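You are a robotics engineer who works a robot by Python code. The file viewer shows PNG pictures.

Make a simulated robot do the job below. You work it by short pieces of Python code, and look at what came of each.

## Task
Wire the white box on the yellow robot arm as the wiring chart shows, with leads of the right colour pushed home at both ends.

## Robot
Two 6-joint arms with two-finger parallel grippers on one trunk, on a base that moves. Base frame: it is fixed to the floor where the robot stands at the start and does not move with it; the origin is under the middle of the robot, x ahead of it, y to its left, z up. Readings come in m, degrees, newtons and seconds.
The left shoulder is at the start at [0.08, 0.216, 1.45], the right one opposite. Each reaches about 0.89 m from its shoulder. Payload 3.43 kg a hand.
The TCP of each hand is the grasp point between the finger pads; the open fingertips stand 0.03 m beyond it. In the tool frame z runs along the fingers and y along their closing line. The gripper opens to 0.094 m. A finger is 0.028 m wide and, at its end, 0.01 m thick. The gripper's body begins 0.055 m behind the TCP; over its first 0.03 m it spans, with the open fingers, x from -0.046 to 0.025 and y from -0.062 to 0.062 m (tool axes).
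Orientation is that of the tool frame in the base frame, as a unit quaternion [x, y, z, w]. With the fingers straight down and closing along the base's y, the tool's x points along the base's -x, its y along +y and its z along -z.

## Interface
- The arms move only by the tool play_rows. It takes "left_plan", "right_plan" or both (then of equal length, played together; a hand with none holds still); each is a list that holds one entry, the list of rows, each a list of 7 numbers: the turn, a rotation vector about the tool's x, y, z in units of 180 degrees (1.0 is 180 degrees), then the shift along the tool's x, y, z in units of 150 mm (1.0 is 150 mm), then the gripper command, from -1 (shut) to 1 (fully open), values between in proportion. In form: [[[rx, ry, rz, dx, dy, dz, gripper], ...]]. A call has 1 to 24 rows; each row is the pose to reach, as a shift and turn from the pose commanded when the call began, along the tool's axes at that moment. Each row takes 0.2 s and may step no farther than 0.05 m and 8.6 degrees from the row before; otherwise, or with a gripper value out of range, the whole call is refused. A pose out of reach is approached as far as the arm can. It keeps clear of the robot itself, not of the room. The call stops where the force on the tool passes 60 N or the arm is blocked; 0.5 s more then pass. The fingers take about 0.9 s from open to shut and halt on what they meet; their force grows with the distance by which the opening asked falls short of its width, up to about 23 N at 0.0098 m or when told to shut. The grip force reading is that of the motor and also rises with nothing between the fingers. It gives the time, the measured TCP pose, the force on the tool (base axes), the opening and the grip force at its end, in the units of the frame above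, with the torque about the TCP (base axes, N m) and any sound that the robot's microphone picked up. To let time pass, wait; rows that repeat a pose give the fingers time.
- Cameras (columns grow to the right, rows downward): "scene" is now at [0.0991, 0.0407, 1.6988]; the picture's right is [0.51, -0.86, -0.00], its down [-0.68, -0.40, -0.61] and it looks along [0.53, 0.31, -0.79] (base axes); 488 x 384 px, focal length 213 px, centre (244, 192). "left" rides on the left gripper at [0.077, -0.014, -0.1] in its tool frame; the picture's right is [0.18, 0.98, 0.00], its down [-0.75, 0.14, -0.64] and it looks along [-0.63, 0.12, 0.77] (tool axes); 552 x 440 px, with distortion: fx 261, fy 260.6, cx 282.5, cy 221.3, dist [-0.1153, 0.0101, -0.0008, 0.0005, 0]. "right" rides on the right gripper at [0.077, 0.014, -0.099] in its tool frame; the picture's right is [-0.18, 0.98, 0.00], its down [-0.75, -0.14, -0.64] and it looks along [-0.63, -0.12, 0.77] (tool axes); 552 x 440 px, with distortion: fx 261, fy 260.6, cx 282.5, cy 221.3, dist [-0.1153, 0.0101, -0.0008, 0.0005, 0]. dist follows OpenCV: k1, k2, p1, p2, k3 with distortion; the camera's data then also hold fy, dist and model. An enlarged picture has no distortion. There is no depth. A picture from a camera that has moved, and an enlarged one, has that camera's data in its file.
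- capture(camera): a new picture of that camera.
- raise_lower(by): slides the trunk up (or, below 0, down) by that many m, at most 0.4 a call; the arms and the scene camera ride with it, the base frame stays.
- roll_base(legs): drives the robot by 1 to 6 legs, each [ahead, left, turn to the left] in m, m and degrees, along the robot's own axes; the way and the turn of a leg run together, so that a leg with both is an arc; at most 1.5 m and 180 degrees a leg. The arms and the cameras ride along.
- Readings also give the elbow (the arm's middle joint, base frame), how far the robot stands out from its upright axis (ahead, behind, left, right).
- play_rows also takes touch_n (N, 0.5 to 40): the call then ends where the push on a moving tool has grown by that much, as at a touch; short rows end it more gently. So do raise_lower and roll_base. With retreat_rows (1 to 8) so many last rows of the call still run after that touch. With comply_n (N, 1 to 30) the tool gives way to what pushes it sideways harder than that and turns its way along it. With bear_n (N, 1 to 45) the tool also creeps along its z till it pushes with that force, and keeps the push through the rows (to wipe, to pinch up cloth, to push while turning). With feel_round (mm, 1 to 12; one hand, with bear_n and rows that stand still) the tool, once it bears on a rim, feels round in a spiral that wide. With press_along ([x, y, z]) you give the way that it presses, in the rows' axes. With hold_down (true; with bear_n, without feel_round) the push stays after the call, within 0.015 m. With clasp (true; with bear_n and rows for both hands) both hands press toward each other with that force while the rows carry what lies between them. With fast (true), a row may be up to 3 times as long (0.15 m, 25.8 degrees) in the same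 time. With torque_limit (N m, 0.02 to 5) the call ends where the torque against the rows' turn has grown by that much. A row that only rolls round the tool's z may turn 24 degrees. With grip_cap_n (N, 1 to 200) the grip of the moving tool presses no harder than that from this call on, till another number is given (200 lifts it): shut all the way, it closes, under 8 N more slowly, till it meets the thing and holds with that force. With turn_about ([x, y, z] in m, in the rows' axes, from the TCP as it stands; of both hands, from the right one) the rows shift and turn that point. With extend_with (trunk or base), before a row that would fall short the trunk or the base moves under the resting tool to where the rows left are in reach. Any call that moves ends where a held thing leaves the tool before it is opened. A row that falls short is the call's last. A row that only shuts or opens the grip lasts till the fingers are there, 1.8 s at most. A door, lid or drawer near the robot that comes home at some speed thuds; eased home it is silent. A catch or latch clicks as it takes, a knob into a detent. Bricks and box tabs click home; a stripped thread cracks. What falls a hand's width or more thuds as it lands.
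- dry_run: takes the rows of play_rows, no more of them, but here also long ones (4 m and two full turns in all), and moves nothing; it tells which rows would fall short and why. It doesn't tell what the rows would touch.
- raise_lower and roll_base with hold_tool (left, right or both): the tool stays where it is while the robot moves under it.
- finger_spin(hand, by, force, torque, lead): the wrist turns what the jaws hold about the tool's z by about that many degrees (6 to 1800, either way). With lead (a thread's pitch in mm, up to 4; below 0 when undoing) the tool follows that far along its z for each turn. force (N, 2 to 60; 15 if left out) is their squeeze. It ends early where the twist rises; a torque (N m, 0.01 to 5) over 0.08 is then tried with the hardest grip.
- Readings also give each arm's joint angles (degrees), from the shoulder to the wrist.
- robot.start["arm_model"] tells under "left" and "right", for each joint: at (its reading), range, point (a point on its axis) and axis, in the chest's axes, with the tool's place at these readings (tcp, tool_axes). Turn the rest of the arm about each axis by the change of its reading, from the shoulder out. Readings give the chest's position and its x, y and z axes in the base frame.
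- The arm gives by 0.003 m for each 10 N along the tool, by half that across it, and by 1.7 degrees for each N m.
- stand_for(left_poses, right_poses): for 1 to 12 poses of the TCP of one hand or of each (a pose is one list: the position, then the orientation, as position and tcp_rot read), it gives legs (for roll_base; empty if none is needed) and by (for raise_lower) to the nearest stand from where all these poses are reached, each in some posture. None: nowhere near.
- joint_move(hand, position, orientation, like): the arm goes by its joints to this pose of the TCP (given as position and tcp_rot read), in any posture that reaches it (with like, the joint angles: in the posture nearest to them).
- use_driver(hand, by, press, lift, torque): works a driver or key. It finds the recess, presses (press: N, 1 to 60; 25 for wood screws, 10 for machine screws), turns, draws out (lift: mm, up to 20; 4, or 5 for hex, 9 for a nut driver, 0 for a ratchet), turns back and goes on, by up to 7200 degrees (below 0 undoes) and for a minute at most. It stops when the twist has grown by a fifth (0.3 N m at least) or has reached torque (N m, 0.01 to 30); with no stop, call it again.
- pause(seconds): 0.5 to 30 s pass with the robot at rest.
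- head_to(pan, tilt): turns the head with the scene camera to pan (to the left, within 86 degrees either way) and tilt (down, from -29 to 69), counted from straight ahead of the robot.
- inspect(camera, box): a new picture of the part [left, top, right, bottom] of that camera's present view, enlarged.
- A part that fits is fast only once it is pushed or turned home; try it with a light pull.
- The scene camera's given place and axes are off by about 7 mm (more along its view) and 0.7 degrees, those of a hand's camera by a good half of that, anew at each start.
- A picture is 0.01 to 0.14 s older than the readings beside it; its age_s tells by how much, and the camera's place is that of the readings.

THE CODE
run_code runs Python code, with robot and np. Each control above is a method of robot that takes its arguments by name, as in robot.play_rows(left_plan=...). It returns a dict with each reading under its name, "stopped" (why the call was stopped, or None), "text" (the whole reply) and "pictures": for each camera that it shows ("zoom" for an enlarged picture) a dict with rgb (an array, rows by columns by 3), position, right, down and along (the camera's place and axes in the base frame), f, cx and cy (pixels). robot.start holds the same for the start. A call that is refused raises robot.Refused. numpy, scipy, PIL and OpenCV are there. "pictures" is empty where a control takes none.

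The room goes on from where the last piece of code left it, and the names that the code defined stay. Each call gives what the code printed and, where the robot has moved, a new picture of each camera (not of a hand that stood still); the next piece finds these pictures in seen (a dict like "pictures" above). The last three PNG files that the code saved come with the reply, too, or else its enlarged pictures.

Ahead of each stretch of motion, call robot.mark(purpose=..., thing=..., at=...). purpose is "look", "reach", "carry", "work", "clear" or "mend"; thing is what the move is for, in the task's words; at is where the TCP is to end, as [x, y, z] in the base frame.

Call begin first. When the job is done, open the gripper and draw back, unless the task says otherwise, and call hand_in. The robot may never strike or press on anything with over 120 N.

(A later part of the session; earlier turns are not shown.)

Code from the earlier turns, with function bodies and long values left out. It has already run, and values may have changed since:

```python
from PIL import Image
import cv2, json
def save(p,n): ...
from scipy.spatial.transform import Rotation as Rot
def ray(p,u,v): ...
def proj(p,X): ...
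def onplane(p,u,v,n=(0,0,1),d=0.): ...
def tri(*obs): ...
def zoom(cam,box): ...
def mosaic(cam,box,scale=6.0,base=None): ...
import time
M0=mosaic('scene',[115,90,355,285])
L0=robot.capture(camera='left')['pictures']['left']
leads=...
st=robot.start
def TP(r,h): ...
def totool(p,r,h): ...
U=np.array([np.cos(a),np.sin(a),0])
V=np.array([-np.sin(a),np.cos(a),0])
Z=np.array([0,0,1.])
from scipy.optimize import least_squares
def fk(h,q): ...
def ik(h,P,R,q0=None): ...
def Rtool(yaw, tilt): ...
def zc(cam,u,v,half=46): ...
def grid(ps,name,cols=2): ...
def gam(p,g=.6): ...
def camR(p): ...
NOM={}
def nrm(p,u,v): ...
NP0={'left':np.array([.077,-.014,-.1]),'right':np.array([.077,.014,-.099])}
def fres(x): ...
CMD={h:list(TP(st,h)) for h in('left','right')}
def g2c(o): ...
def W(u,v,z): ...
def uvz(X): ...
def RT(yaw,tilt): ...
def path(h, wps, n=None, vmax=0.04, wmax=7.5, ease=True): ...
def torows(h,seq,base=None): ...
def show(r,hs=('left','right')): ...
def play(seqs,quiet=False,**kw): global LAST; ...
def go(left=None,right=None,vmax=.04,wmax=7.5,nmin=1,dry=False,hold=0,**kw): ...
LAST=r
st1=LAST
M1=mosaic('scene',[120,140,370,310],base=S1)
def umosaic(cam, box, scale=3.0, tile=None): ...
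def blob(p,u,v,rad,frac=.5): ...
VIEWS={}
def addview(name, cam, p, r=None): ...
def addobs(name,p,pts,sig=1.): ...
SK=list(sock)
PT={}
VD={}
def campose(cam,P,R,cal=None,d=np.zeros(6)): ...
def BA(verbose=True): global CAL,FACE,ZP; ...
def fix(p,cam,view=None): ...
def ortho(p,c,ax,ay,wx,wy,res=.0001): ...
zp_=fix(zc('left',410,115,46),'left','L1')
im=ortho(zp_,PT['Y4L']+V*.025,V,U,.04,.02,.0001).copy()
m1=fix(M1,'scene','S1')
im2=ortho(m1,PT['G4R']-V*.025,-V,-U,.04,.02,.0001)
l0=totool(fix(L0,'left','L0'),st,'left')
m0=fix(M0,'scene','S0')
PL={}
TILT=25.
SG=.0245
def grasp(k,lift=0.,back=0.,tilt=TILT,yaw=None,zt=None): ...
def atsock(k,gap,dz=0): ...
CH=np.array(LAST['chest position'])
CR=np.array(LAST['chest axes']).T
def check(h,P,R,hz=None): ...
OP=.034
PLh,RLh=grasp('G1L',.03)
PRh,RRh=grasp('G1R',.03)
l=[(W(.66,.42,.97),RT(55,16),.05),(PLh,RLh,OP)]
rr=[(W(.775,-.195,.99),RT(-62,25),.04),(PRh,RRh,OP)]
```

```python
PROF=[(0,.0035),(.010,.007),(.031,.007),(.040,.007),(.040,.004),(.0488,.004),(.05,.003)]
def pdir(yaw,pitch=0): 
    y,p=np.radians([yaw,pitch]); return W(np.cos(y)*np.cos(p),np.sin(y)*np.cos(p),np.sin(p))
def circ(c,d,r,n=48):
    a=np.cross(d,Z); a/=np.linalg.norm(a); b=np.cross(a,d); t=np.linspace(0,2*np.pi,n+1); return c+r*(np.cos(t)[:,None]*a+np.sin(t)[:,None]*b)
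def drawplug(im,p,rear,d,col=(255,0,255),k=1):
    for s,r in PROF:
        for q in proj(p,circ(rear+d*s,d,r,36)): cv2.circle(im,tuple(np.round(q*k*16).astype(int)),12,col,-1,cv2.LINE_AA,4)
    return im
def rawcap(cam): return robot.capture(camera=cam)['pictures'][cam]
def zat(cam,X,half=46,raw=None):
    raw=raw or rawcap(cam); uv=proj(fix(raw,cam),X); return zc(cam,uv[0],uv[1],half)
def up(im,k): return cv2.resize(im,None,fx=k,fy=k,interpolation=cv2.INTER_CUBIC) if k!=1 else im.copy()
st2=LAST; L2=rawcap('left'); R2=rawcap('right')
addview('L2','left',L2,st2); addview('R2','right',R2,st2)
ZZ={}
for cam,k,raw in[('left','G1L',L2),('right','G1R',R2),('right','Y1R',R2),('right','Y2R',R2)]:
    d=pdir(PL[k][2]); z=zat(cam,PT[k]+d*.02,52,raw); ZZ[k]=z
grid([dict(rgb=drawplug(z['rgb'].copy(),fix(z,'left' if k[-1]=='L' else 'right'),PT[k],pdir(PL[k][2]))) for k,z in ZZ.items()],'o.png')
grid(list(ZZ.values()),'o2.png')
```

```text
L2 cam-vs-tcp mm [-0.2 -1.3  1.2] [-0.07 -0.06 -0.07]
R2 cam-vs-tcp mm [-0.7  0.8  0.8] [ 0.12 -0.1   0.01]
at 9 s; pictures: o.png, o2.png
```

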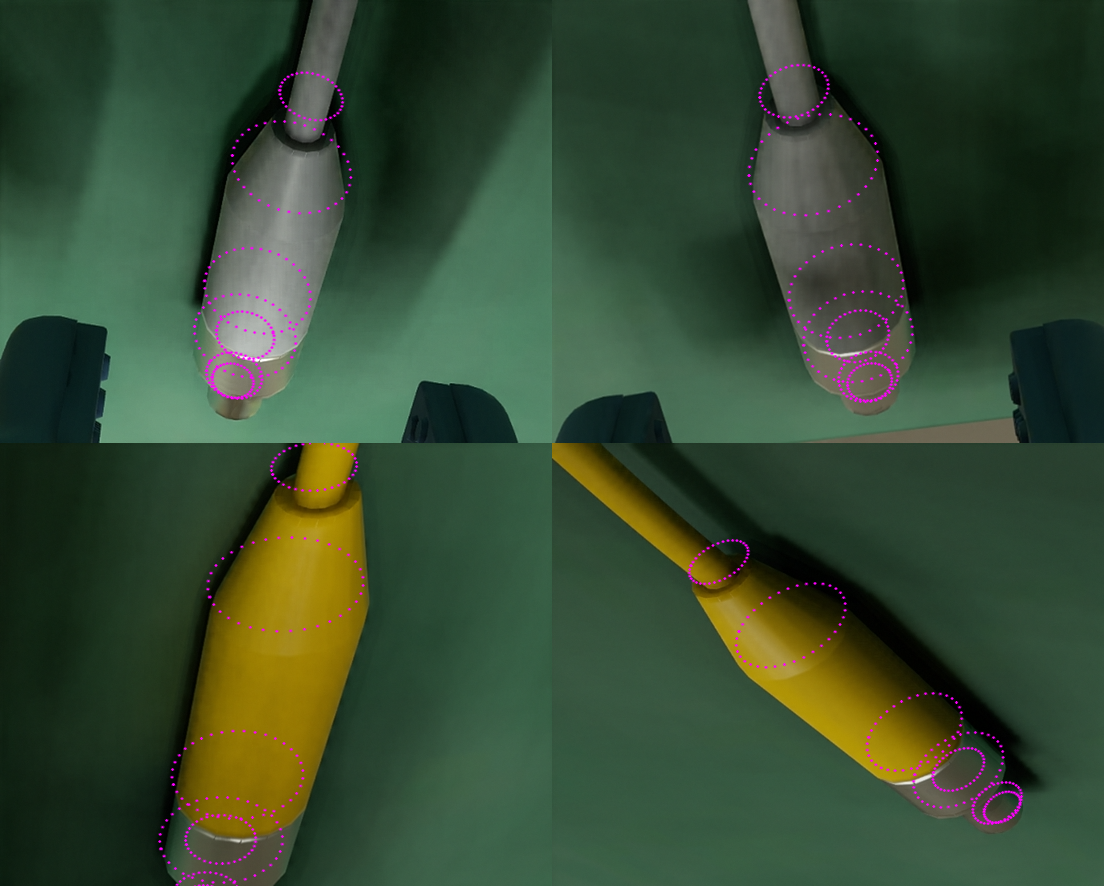

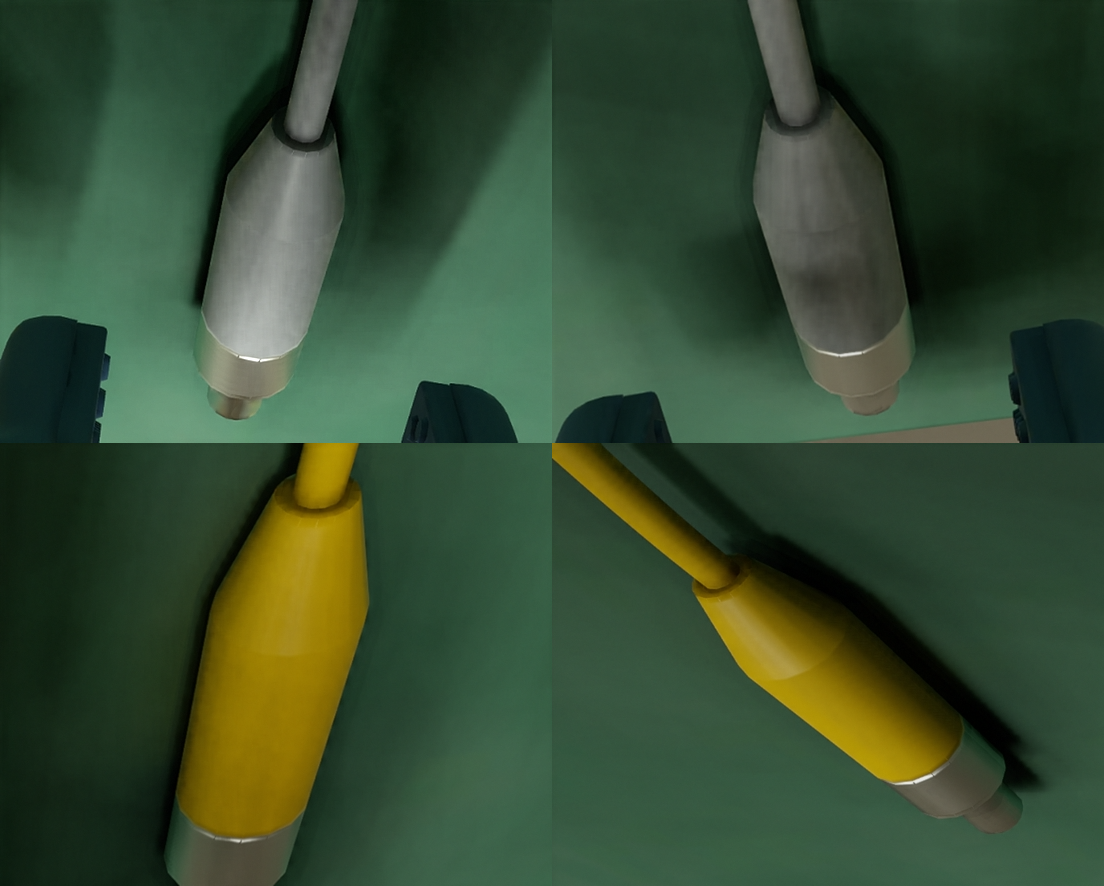

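```python
addobs('L2',ZZ['G1L'],dict(G1L=(304,129)),2); addobs('R2',ZZ['G1R'],dict(G1R=(246,111)),2); addobs('R2',ZZ['Y1R'],dict(Y1R=(319,51)),2); addobs('R2',ZZ['Y2R'],dict(Y2R=(168,134)),2)
zs={}
for k in['V3','V2','V1','BL']:
    z=zat('left',PT[k],46,L2); zs[k]=z; uv=proj(fix(z,'left'),PT[k]); print(k,uv,blob(z,*uv,110 if k=='V3' else 70) if k in SK else '')
grid(list(zs.values()),'o.png')
```

```text
V3 [ 36.8131 223.5684] (np.float64(66.9992448840897), np.float64(259.4575247300461), 13243)
V2 [303.2018 219.3022] (np.float64(320.4168160988245), np.float64(241.69655309822673), 5019)
V1 [296.0017 212.0998] (np.float64(306.4366812227074), np.float64(227.8027656477438), 2748)
BL [261.393  219.5474]
at 9 s; pictures: o.png
```

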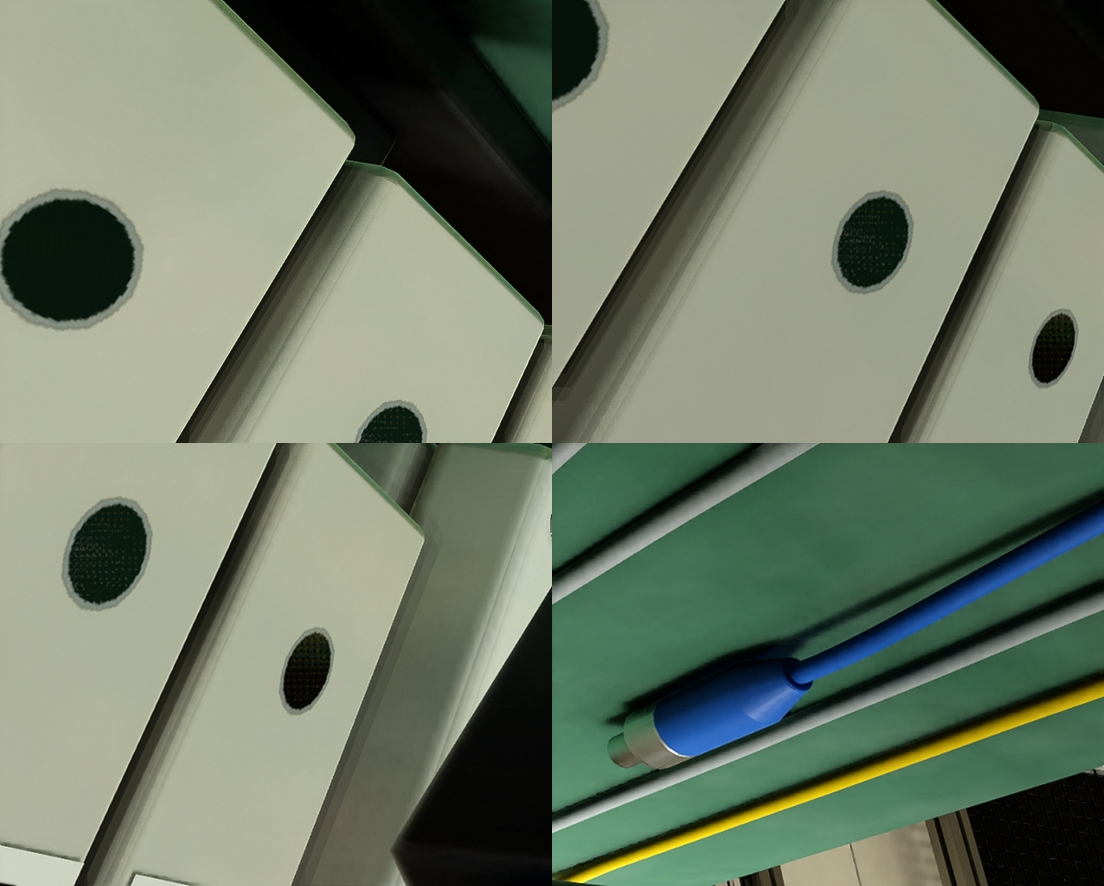

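```python
addobs('L2',zs['V3'],dict(V3=(68,259.5)),3); addobs('L2',zs['V2'],dict(V2=(320.4,241.7)),2); addobs('L2',zs['V1'],dict(V1=(306.4,227.8)),2); addobs('L2',zs['BL'],dict(BL=(246,231)),2)
BA()
for v in VD: print(v,(VD[v]*1000).round(1))
for k in['1','9','V1','V3','BS','G1L','G1R','Y1R','Y2R']: print(k,uvz(PT[k]))
for k in PL: PL[k][:2]=uvz(PT[k])[:2]
grid([dict(rgb=drawplug(z['rgb'].copy(),fix(z,*(('left','L2') if k[-1]=='L' else ('right','R2'))),PT[k],pdir(PL[k][2]))) for k,z in ZZ.items()],'o.png')
```

```text
cost 20.797426584369983 n 150
cal [  1.2  -3.2  -7.2  -4.6   5.5   6.6   1.6  -0.    6.4  -2.6  -1.9  -0.3  13.7  47.9  29.5  -0.7   5.9  -3.7 -15.4  -0.4  -4.8]
zp,ub,ud,yaw,z [0.8562 0.8491 0.8501 0.0057 0.9252 0.9849 0.939 ] sd [0.0009 0.0014 0.0008 0.0021 0.0018 0.0016 0.0009]
worst [('S0', 'cBR', np.float64(1.0)), ('S0', 'Y3L', np.float64(0.9)), ('S1', 'G1R', np.float64(0.9)), ('S1', 'cBR', np.float64(0.7)), ('S0', 'Y1R', np.float64(0.7)), ('R1', 'Y1R', np.float64(0.6))]
S0 [-0.   0.  -0.2 -0.5  0.4  0.3]
S1 [-0.1 -0.   0.2 -0.   0.2 -0.1]
L0 [-0.  -0.4  0.4  0.6 -0.4 -2. ]
R0 [ 0.4 -0.4 -0.2 -1.4 -0.5 -1.6]
L1 [ 0.5  0.6  0.2  1.5  0.4 -0.2]
R1 [-0.1  0.8  0.5  0.2 -0.2  1.4]
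L2 [-0.1 -1.1 -0.3 -0.2  0.2  1. ]
R2 [-0.5  0.4 -0.6 -0.2  0.6  0.8]
1 [0.8472 0.637  0.9252]
9 [0.8481 0.4772 0.9252]
V1 [0.8495 0.3997 0.939 ]
V3 [0.8501 0.3235 0.939 ]
BS [ 0.8524 -0.0901  0.939 ]
G1L [0.7459 0.3424 0.8562]
G1R [ 0.7867 -0.1969  0.8562]
Y1R [ 0.841  -0.1599  0.8563]
Y2R [ 0.681  -0.1794  0.8562]
at 9 s; pictures: o.png
```

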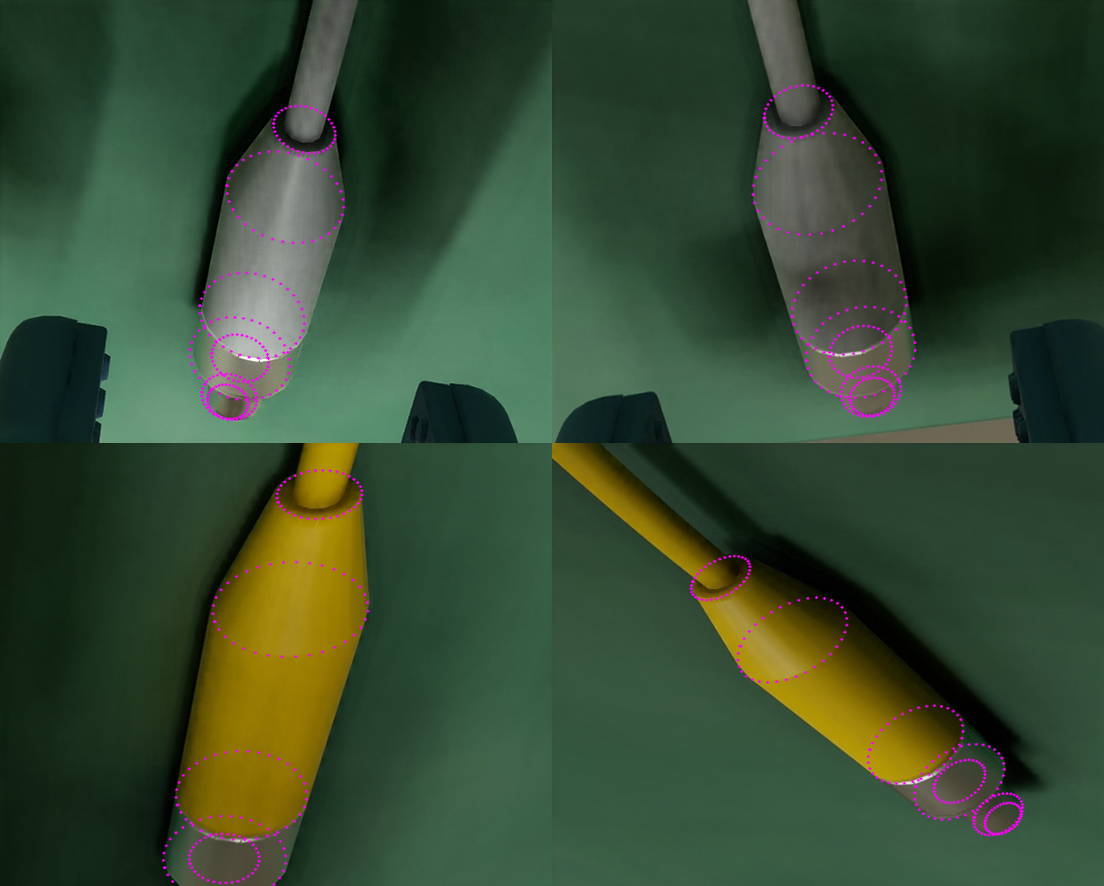

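```python
for h,v in(('left','L2'),('right','R2')):
    Pv=VIEWS[v][1]+VD[v][:3]; Pr=TP(st2,h)[0]; est=.6*Pv+.25*Pr+.15*CMD[h][0]; print(h,uvz(Pv-CMD[h][0])*1000,uvz(Pr-CMD[h][0])*1000); CMD[h][0]=est
PL['G1L'][2]=92.8
gl=grasp('G1L'); gr=grasp('G1R')
robot.mark(purpose='reach',thing='grey lead for port 1 and valve V3',at=gl[0].tolist())
r=go(left=[(*gl,.026)],right=[(*gr,.026)],nmin=4)
Fz=[r[h+'_force'][2] for h in CMD]
if max(Fz)<5:
    r=play({h:[(CMD[h][0],CMD[h][1],0.)]*2 for h in CMD})
```

```text
left [ 0.2612  1.4537 -0.6944] [-0.6622  1.6558  0.6126]
right [-0.7773 -0.5318 -0.9395] [-1.2021 -0.0639  0.1126]
left uvz [0.7444 0.3528 0.8839] err mm [-0.9 -1.4  0.8] deg [0.18 0.07 0.11] F [0.4 0.1 0. ] open 0.0302 0.0 q [-28, 23, 0, 62, -22, -98, 120]
right uvz [ 0.7888 -0.2066  0.8831] err mm [1.2 2.1 0. ] deg [0.19 0.05 0.09] F [-0.3 -0.1 -0.5] open 0.0263 0.2 q [21, 25, 0, 60, -23, -74, 68]
 t 10.7 stopped None chest [0.1656, 0.3228, 1.4495] {}
left uvz [0.7453 0.3543 0.8833] err mm [-0.   0.1  0.2] deg [0.18 0.07 0.11] F [0.7 0.4 0.2] open 0.0131 22.9 q [-27, 23, 0, 62, -22, -98, 120]
right uvz [ 0.7888 -0.2068  0.8833] err mm [1.2 1.9 0.2] deg [0.19 0.05 0.09] F [ 0.3 -0.2 -0.3] open 0.0131 23.3 q [21, 25, 0, 60, -23, -74, 68]
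 t 11.9 stopped None chest [0.1659, 0.3228, 1.4495] {}
at 12 s; pictures: scene, right, left
```

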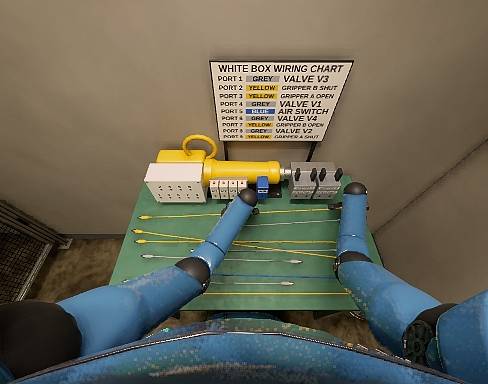

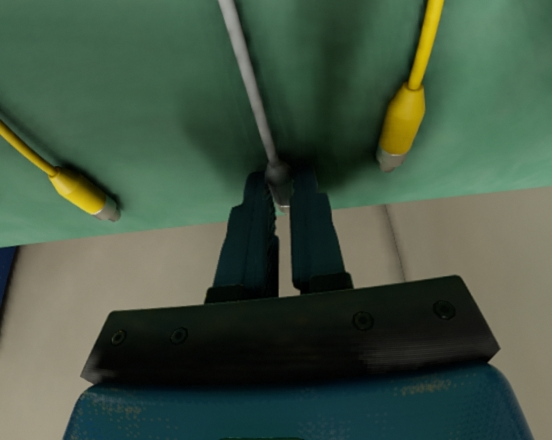

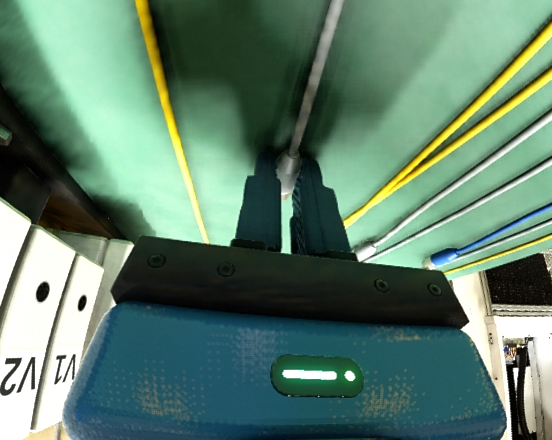

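```python
def toolcam(p,cam):
    c,Rc=campose(cam,np.zeros(3),np.eye(3)); q=dict(p); q.update(position=c,right=Rc[:,0],down=Rc[:,1],along=Rc[:,2]); return q
t_=np.radians(TILT); DT=np.array([-np.cos(t_),0,np.sin(t_)]); UT=np.array([-np.sin(t_),0,-np.cos(t_)]); YT=np.array([0,1.,0])
def inhand(x):  # x: forward, left, up shift of the grip point (m), yaw, pitch (deg)
    y,p=np.radians(x[3:5]); d=DT*np.cos(y)*np.cos(p)+YT*np.sin(y)*np.cos(p)+UT*np.sin(p)
    g=np.array([0,0,.03])-DT*(SG-.0175)+DT*x[0]+YT*x[1]+UT*x[2]; return g-d*.0175,d
def circ(c,d,r,n=48,upv=None):
    a=np.cross(d,Z if upv is None else upv); a/=np.linalg.norm(a); b=np.cross(a,d); t=np.linspace(0,2*np.pi,n+1); return c+r*(np.cos(t)[:,None]*a+np.sin(t)[:,None]*b)
def hz(cam):
    uv=proj(toolcam(L0,cam),inhand(np.zeros(5))[0]+DT*.025); return toolcam(zc(cam,uv[0],uv[1],46),cam)
HZ={h:hz(h) for h in CMD}
def ov(p,x,k=2,g=.7,crop=(130,20,420,430)):
    im=up(gam(p,g)['rgb'],k); raw=im.copy(); drawplug(im,p,*inhand(x),k=k); l,t,r_,b=np.array(crop)*k
    return np.hstack([raw[t:b,l:r_],im[t:b,l:r_]])
for h in CMD: Image.fromarray(ov(HZ[h],np.array([0,0,.0003,0,0]))).save(h+'.png')
```

```text
at 12 s; pictures: left.png, right.png
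```

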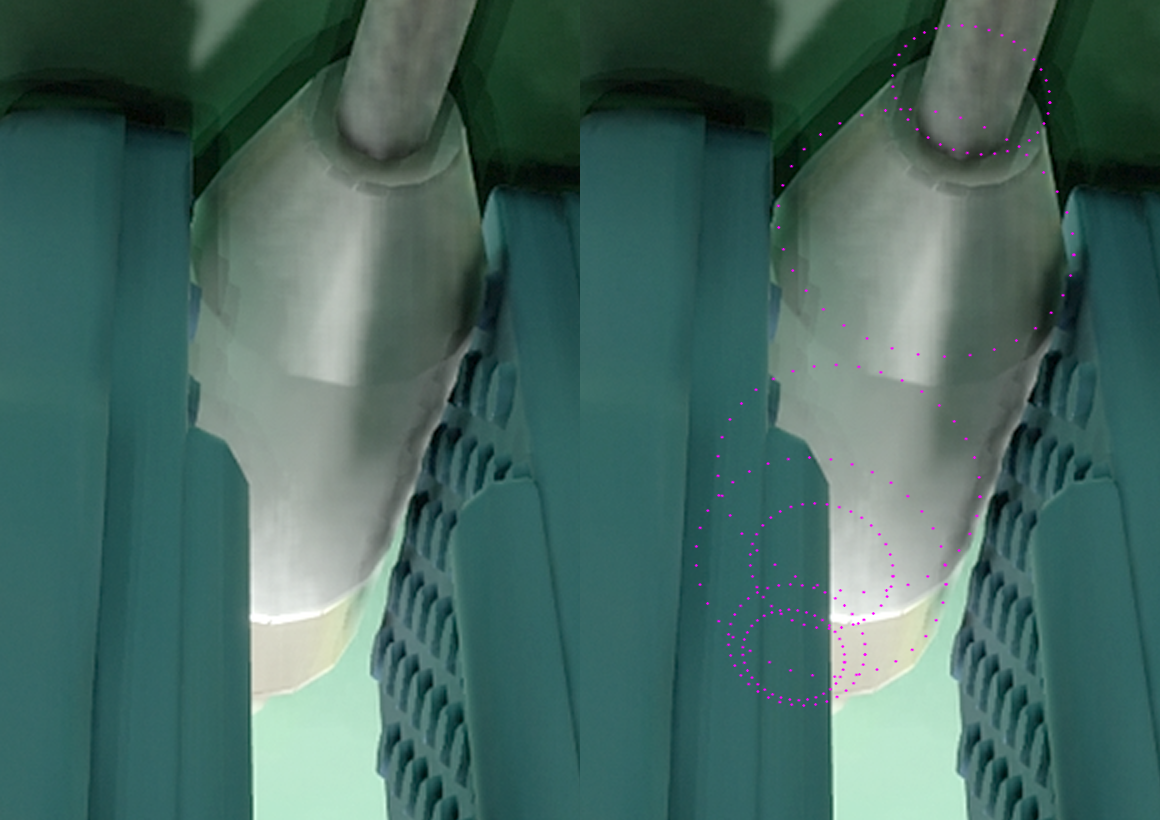

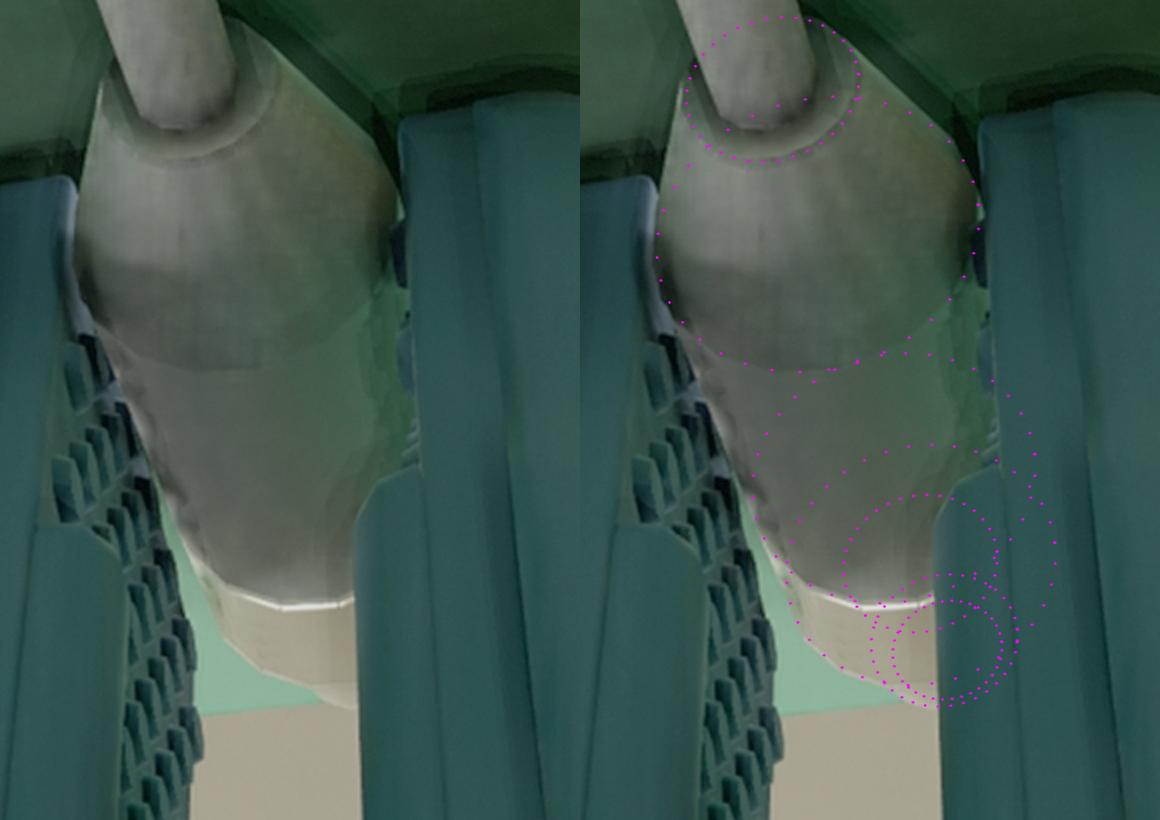

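```python
IH={'left':np.array([.0005,0,.0014,0,0]),'right':np.array([0,0,.0003,0,0])}
def aim(h,k,gap,dv=0,dz=0,x=None,lev=True):
    x=IH[h] if x is None else x
    rear,d=inhand(x); R=RT(FYAW-x[3],TILT-(x[4] if lev else 0)); n=pdir(FYAW)
    return PT[k]-n*gap+V*dv+Z*dz-R@(rear+d*.05),R
FYAW=float(np.degrees(FACE[2])); print(FYAW)
al=aim('left','1',.014); ar=aim('right','V3',.014)
pl=uvz(CMD['left'][0]); pr=uvz(CMD['right'][0]); ql=uvz(al[0]); qr=uvz(ar[0]); print(pl,pr,ql,qr)
l=[(W(pl[0]-.003,pl[1]-.003,pl[2]+.03),RT(90,25),0),(W(.73,.47,.955),RT(45,25),0),(W(ql[0]-.035,ql[1]-.012,ql[2]),RT(6,25),0),(*al,0)]
rr=[(W(pr[0]-.008,pr[1]+.015,pr[2]+.03),RT(-82,25),0),(W(.73,.06,.965),RT(-42,25),0),(W(qr[0]-.035,qr[1]-.02,qr[2]),RT(-5,25),0),(*ar,0)]
def span(seqs):
    out=[]
    for a,b in zip(seqs['left'],seqs['right']):
        out.append(np.linalg.norm((a[0]+a[1]@inhand(IH['left'])[0])-(b[0]+b[1]@inhand(IH['right'])[0])))
    return np.round(out,3)
sq=go(left=l,right=rr,dry=True); print(span(sq), np.linalg.norm(PT['G1L']-PT['G1R']))
```

```text
0.3287541391180682
[0.7453 0.3542 0.8831] [ 0.7876 -0.2086  0.8831] [0.7945 0.6367 0.951 ] [0.7979 0.3232 0.9659]
17 rows; every row is in reach
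[0.532 0.507 0.485 0.465 0.447 0.43  0.414 0.398 0.382 0.37  0.361 0.353 0.345 0.335 0.321 0.316 0.314] 0.5408016497282891
at 12 s; pictures: scene
```

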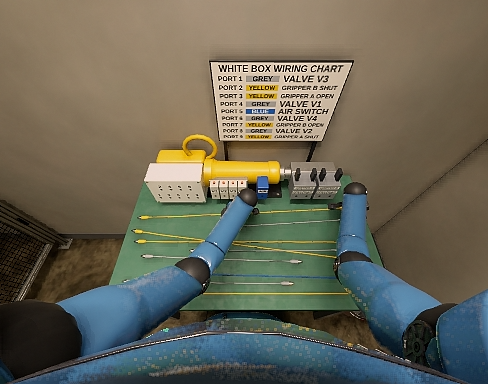

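```python
robot.mark(purpose='carry',thing='grey lead to port 1 and valve V3',at=al[0].tolist())
r=go(left=l,right=rr)
```

```text
left uvz [0.738  0.3734 0.9345] err mm [0. 0. 0.] deg [0. 0. 0.] F [0.  0.2 0.5] open 0.0001 17.5 q [-27, 16, 0, 83, -25, -104, 100]
right uvz [ 0.7584 -0.1242  0.9402] err mm [0. 0. 0.] deg [0. 0. 0.] F [-0.1 -1.2 -0.7] open 0.0124 22.9 q [14, 11, 0, 90, -20, -87, 54]
 t 13.6 stopped stopped in row 7 (left hand): the arm was blocked (hand on something outside); the commanded pose is now the measured one chest [0.1644, 0.325, 1.4507] {}
at 14 s; pictures: scene, right, left
```

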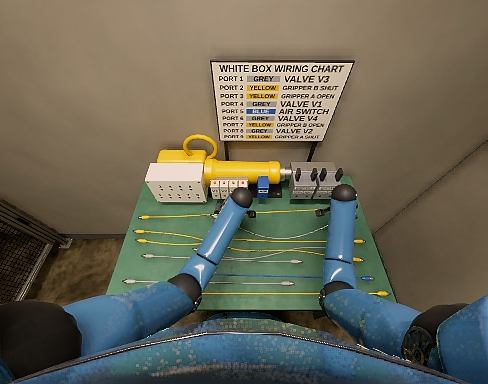

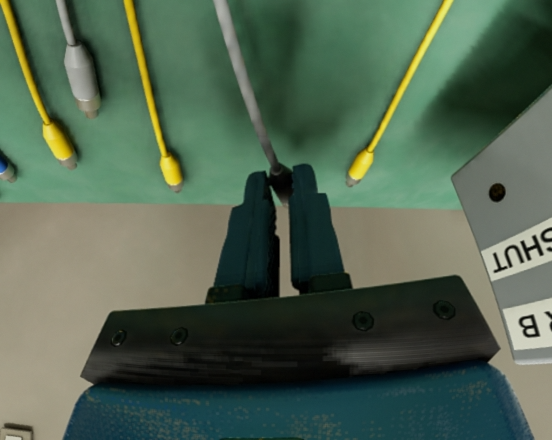

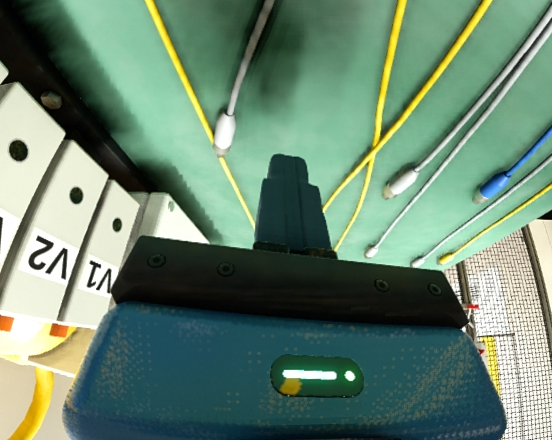

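```python
print(r['text'])
for i,(a,b) in enumerate(zip(sq['left'][:8],sq['right'][:8])):
    print(i+1,uvz(a[0]),round(np.degrees(np.arctan2(a[1][:,2]@V,a[1][:,2]@U)),1),check('left',a[0],a[1])[0],uvz(b[0]),round(np.degrees(np.arctan2(b[1][:,2]@V,b[1][:,2]@U)),1))
M2=mosaic('scene',[120,160,400,310]); save(M2,'M2.png')
save(gam(hz('right')),'right.png')
```

```text
t: 13.6
left_position: [0.6295, 0.5365, 0.9345]
left_tcp_rot: [0.7, -0.68, -0.155, -0.154]
left_force: [0.0, 0.2, 0.5]
left_moment: [0.0, 0.01, 0.0]
left_opening: 0.0001
left_gripper_force: 17.5
left_joint angles: [-27.0, 15.5, 0.0, 82.8, -25.3, -103.5, 100.1]
left_elbow: [0.3197, 0.5216, 1.1141]
right_position: [0.7663, 0.0576, 0.9402]
right_tcp_rot: [0.464, 0.86, -0.103, 0.186]
right_force: [0.2, -1.2, -0.7]
right_moment: [0.02, 0.0, 0.0]
right_opening: 0.0124
right_gripper_force: 22.9
right_joint angles: [14.4, 11.4, 0.0, 89.7, -20.2, -87.1, 54.4]
right_elbow: [0.3986, 0.1286, 1.1007]
left joints allow a turn about the tool's z of: [270.0, -70.0]
right joints allow a turn about the tool's z of: [110.0, -220.0]
trunk travel left (down, up): [-0.782, 0.058]
robot x, y, heading: [0.1647, 0.322, 13.6]
stands out: [0.567, 0.379, 0.368, 0.43]
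chest position: [0.1644, 0.325, 1.4507]
chest axes: [[0.9716, 0.2368, 0.0002], [-0.2368, 0.9716, -0.0008], [-0.0004, 0.0007, 1.0]]
head pan, tilt: [0.1, 53.9]
stops so far: 1
stopped in row 7 (left hand): the arm was blocked (hand on something outside); the commanded pose is now the measured one
1 [0.7438 0.3522 0.8995] 91.6 [-28, 22, 0, 68, -22, -101, 117] [ 0.7835 -0.2019  0.9003] -83.8
2 [0.7403 0.3539 0.9225] 86.4 [-28, 19, 0, 75, -23, -104, 111] [ 0.773  -0.1754  0.9236] -78.5
3 [0.7375 0.3655 0.9335] 80.1 [-27, 16, 0, 81, -25, -104, 103] [ 0.7627 -0.1413  0.9367] -72.7
4 [0.7352 0.381  0.941 ] 73.9 [-26, 13, 0, 87, -25, -104, 95] [ 0.7534 -0.1058  0.9463] -67.1
5 [0.7334 0.3987 0.9465] 67.7 [-24, 11, 0, 92, -26, -102, 86] [ 0.7453 -0.0694  0.9535] -61.5
6 [0.7319 0.4176 0.9505] 61.4 [-22, 8, 0, 96, -25, -100, 78] [ 0.7386 -0.0325  0.9588] -56.0
7 [0.7308 0.4374 0.9532] 55.2 [-19, 5, 0, 100, -24, -97, 69] [0.7334 0.0049 0.9626] -50.4
8 [0.7301 0.4574 0.9547] 48.9 [-15, 3, 0, 103, -22, -94, 60] [0.7304 0.0427 0.9647] -44.7
at 16 s; pictures: M2.png, right.png
```

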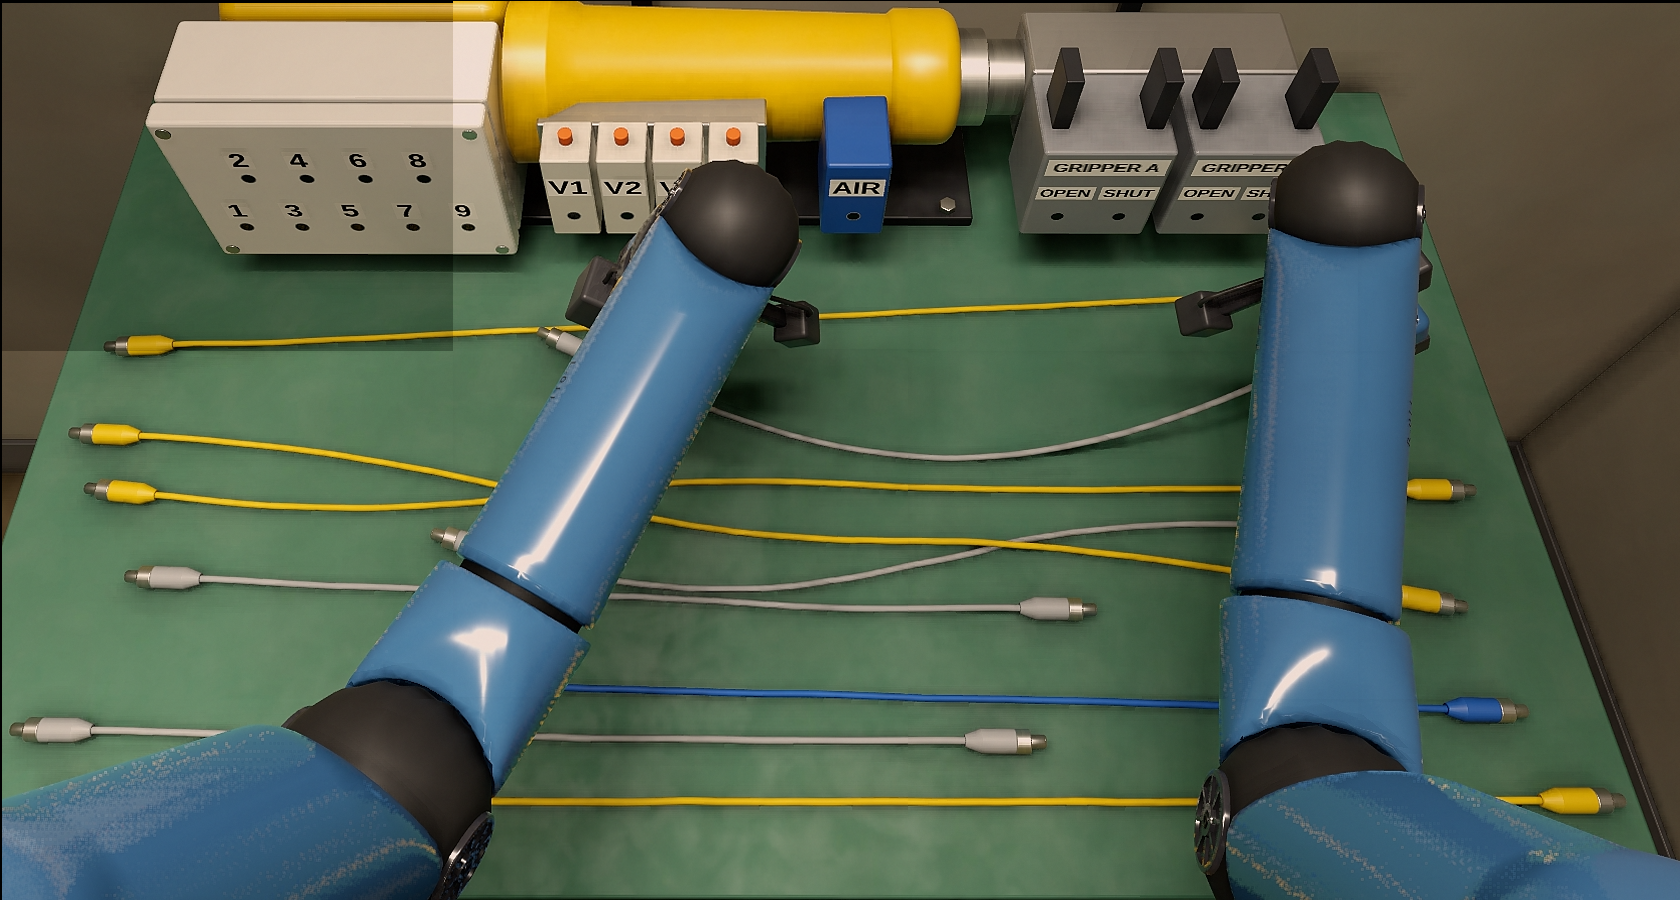

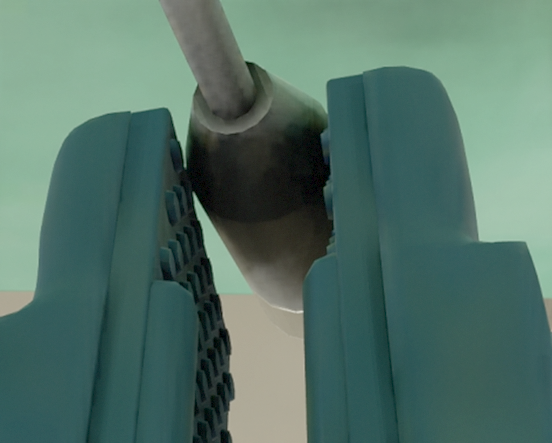

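```python
def vis(h,uv):
    x=(uv[...,0]-130)*2; y=(uv[...,1]-20)*2
    if h=='left': return np.where(y<415,x>205,x>262)&(x<470)
    return np.where(y<455,x<388,x<345)&(x>90)
def edges(p,rear,d,upv=UT):
    c=np.array(p['position']); pts=[];nr=[];kind=[]
    a=np.cross(d,upv); a/=np.linalg.norm(a); b=np.cross(a,d)
    def limb(s,r,sl,sg):
        w=c-(rear+d*s); wa,wb,wd=w@a,w@b,w@d; rho=np.hypot(wa,wb); ph=np.arctan2(wb,wa)+sg*np.arccos(np.clip((r+sl*wd)/rho,-1,1))
        return rear+d*s+r*(np.cos(ph)*a+np.sin(ph)*b)
    for sg in(1,-1):
        for s in np.linspace(.001,.009,7): f=lambda s:limb(s,.0035+.35*s,.35,sg); pts.append(f(s)); nr.append(f(s+1e-4)); kind.append(0)
        for s in np.linspace(.013,.039,12): pts.append(limb(s,.007,0,sg)); nr.append(limb(s+1e-4,.007,0,sg)); kind.append(1)
    w=c-rear; ph0=np.arctan2(w@b,w@a)
    for s,r,k,span,n in((0,.0035,2,1.5,14),(0,.002,5,1.3,8),(.031,.0069,3,.9,16),(.040,.0069,4,1.2,16),(.0492,.0039,6,.9,8)):
        for ph in ph0+np.linspace(-span,span,n):
            f=lambda ph:rear+d*s+r*(np.cos(ph)*a+np.sin(ph)*b); pts.append(f(ph)); nr.append(f(ph+.01)); kind.append(k)
    P=proj(p,np.array(pts)); T=proj(p,np.array(nr))-P; T/=np.linalg.norm(T,axis=1)[:,None]
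    return P,np.c_[-T[:,1],T[:,0]],np.array(kind)
from scipy.ndimage import map_coordinates, gaussian_filter, gaussian_filter1d
def fitih(h,p,x0,sig=(.003,.0002,.002,1.,5.),Ws=(14,8,5,3)):
    lab=cv2.cvtColor(gam(p,.7)['rgb'],cv2.COLOR_RGB2LAB).astype(float); lab[...,1:]*=2.; lab=gaussian_filter(lab,(1,1,0))
    gx=np.gradient(lab,axis=1); gy=np.gradient(lab,axis=0)
    def score(x,w=0):
        P,N,K=edges(p,*inhand(x)); m=vis(h,P)
        g=np.sqrt(sum((map_coordinates(gx[...,c],[P[:,1],P[:,0]],order=1)*N[:,0]+map_coordinates(gy[...,c],[P[:,1],P[:,0]],order=1)*N[:,1])**2 for c in range(3)))
        return (np.minimum(g,5)*m).sum()
    best=max(((score(x),tuple(x)) for x in [np.array([f,x0[1],u,x0[3],pt]) for f in x0[0]+np.arange(-.004,.0061,.001) for pt in x0[4]+np.arange(-10,10.1,1.25) for u in x0[2]+np.arange(-.004,.0021,.0003)]),key=lambda t:t[0])
    x=np.array(best[1]); prior=np.array([x0[0],0,x0[2],0,x0[4]])
    for Wd in Ws[1:]:
        P,N,K=edges(p,*inhand(x)); m=vis(h,P); ts=np.arange(-Wd,Wd+.1,.25); Q=P[:,None]+ts[None,:,None]*N[:,None]
        pr=np.stack([map_coordinates(lab[...,c],[Q[...,1],Q[...,0]],order=1) for c in range(3)],-1)
        g=np.linalg.norm(np.gradient(pr,axis=1),axis=2)*4; g=g*np.exp(-(ts/(1.5*Wd))**2); j=g.argmax(1); gm=g.max(1); E=P+ts[j][:,None]*N; w=np.clip(gm/4,0,1)*m*(gm>1)
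        s=least_squares(lambda x:np.r_[((edges(p,*inhand(x))[0]-E)*N).sum(1)*w/1.5,(x-prior)/sig],x,x_scale=np.array(sig),loss='cauchy'); x=s.x
    return x,E[w>.3]
def showfit(h,p,x,E,name=None):
    im=up(gam(p,.7)['rgb'],2); raw=im.copy(); P,N,K=edges(p,*inhand(x))
    for q in P: cv2.circle(im,tuple(np.round(q*32).astype(int)),24,(255,0,255),-1,cv2.LINE_AA,4)
    for q in E: cv2.circle(im,tuple(np.round(q*32).astype(int)),16,(255,255,0),-1,cv2.LINE_AA,4)
    return im[40:860,260:840]
t0=time.time(); hr=hz('right'); ims=[]
for h,p in(('left',HZ['left']),('right',HZ['right']),('right',hr)):
    x,E=fitih(h,p,np.zeros(5)); print(h,(x[:3]*1000).round(2),x[3:].round(2)); ims.append(showfit(h,p,x,E))
Image.fromarray(np.hstack(ims)).save('o.png'); print(time.time()-t0)
```

```text
left [-2.   -0.57  3.41] [-0.31 -0.41]
right [-2.13  0.17  1.62] [ 0.16 -0.21]
right [5.21 0.   0.59] [1.27 2.6 ]
100.733145236969
at 16 s; pictures: o.png
```

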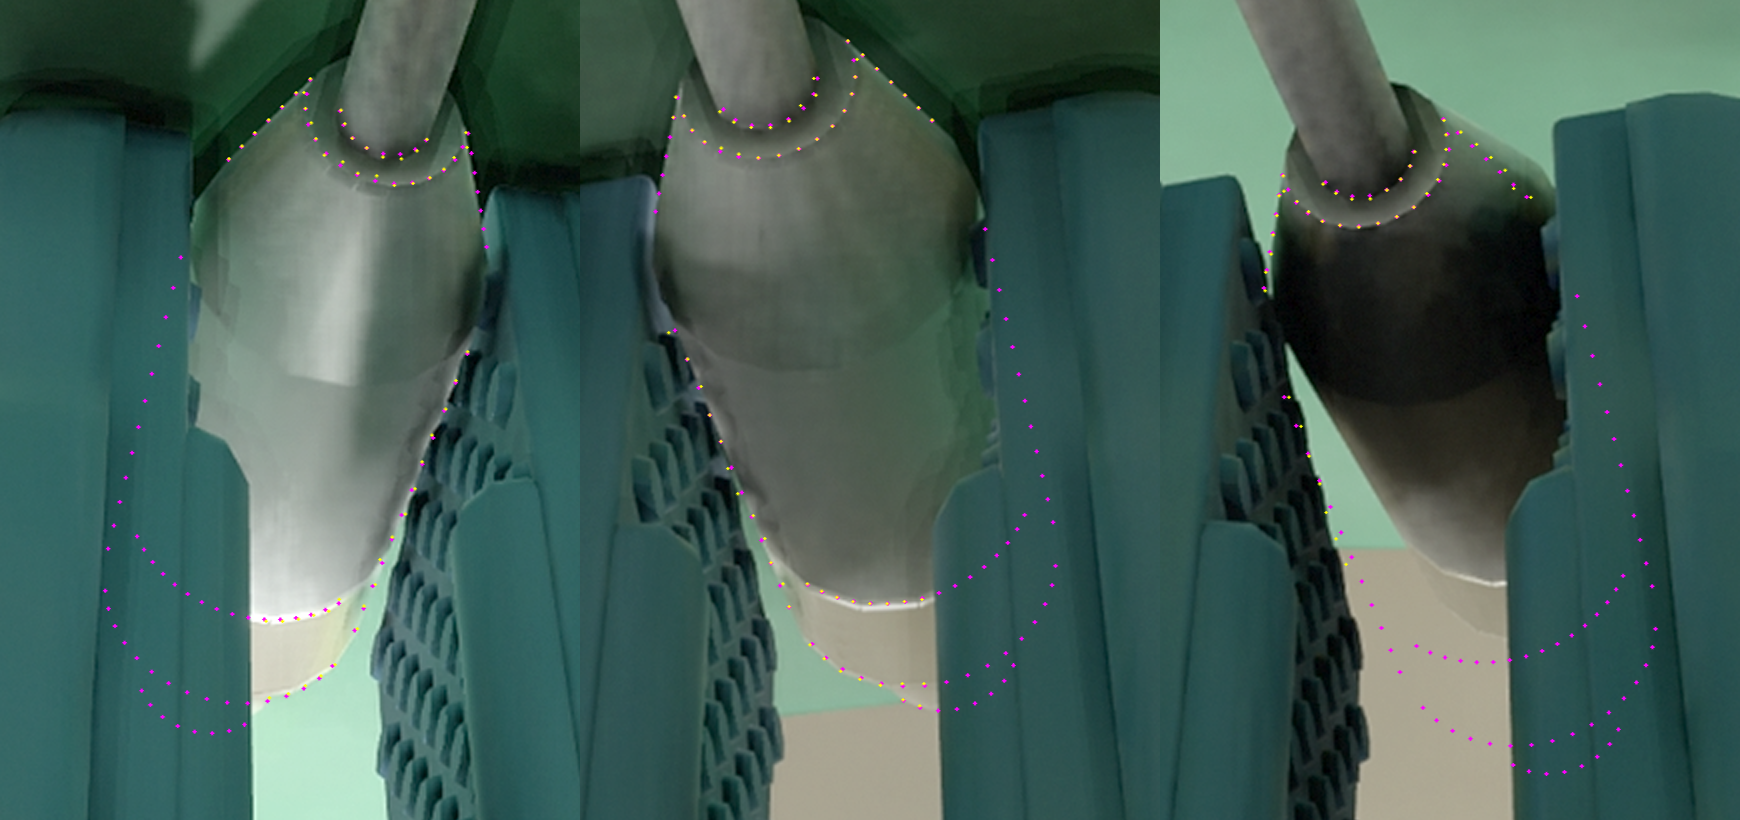

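```python
a=zc('left',372,158,46); b=zc('left',225,130,46); c_=zc('left',480,95,60)
d_=dict(rgb=cv2.resize(M2['rgb'][490:600,930:1068],None,fx=4,fy=4,interpolation=cv2.INTER_CUBIC))
grid([a,b,c_,d_],'o.png')
M2b=mosaic('scene',[190,200,340,275]); 
print(np.abs(cv2.GaussianBlur(M2b['rgb'],(0,0),1).astype(int)-cv2.GaussianBlur(M2['rgb'][240:690,420:1320],(0,0),1)).max())
save(M2b,'M2.png')
```

```text
203
at 16 s; pictures: o.png, M2.png
```

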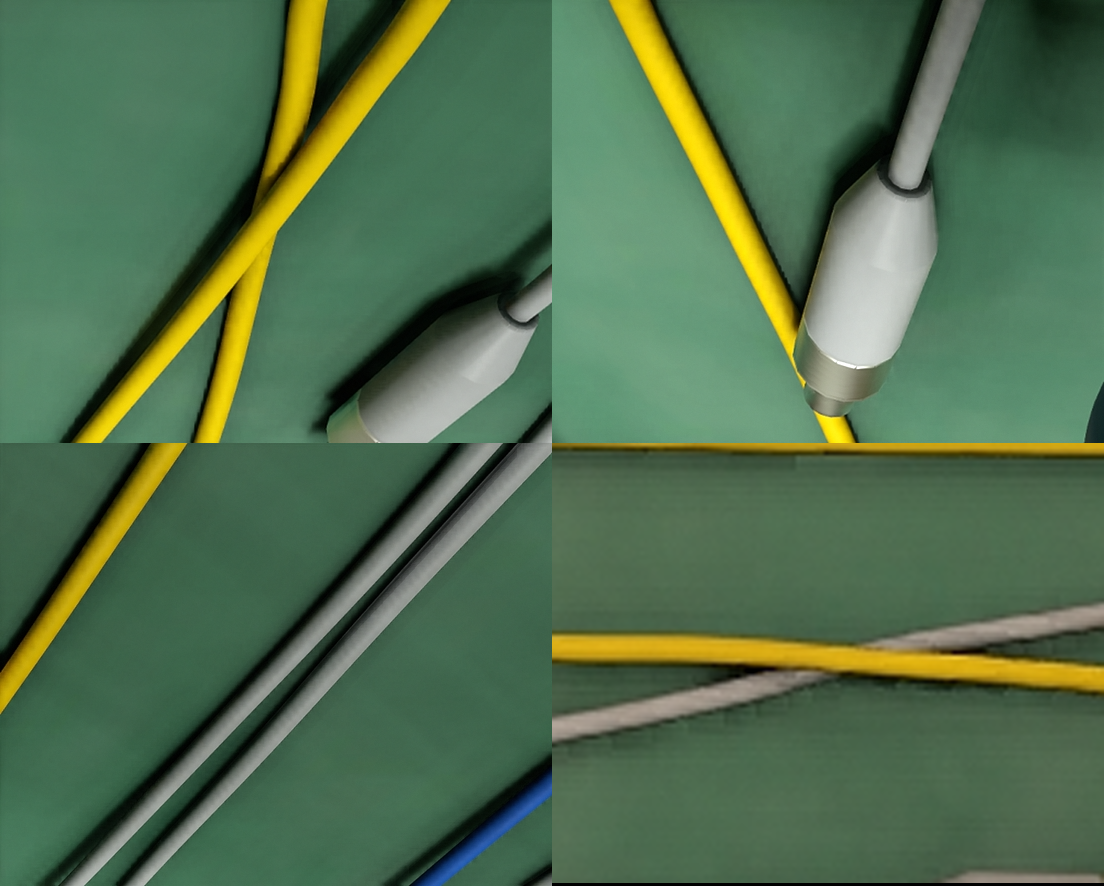

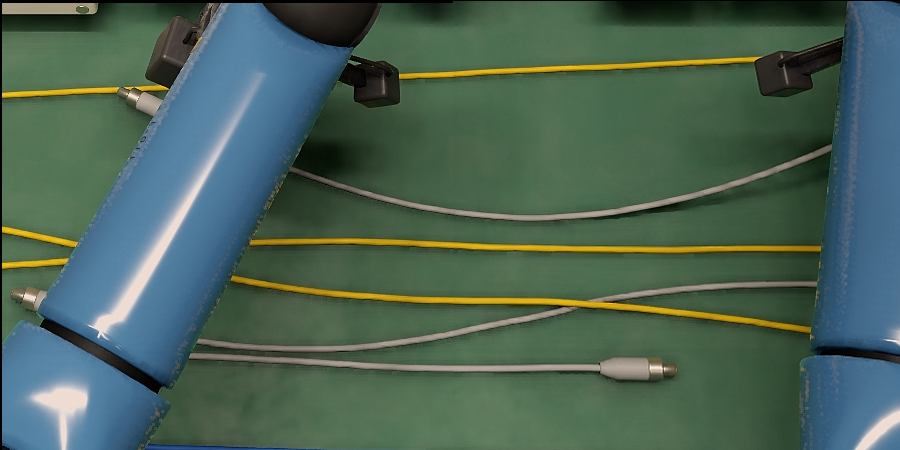

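```python
def wire(im,p,P,R,k,off):
    def ln(a,b,col): 
        q=(proj(p,np.array([P+R@np.array(a),P+R@np.array(b)]))-off)*k; cv2.line(im,tuple(q[0].astype(int)),tuple(q[1].astype(int)),col,1,cv2.LINE_AA)
    def box(x,y,z,col):
        for i in x:
            for j in y: ln((i,j,z[0]),(i,j,z[1]),col)
            for j in z: ln((i,y[0],j),(i,y[1],j),col)
        for i in y:
            for j in z: ln((x[0],i,j),(x[1],i,j),col)
    box((-.046,.025),(-.045,.045),(-.085,-.055),(255,0,0)); ln((0,0,.03),(0,0,-.205),(255,255,0))
m2=fix(M2,'scene'); ims=[]
for p,r_,h,bx in[(m0,st,'left',(480,800,720,1070)),(m1,st1,'left',(110,620,350,890)),(m2,LAST,'left',(540,150,780,420))]:
    im=up(gam(dict(rgb=p['rgb'][bx[1]:bx[3],bx[0]:bx[2]]),.6)['rgb'],2); raw=im.copy(); wire(im,p,*TP(r_,h),2,np.array(bx[:2])); ims.append(np.vstack([raw,im]))
Image.fromarray(np.hstack(ims)).save('o.png')
```

```text
at 16 s; pictures: o.png
```

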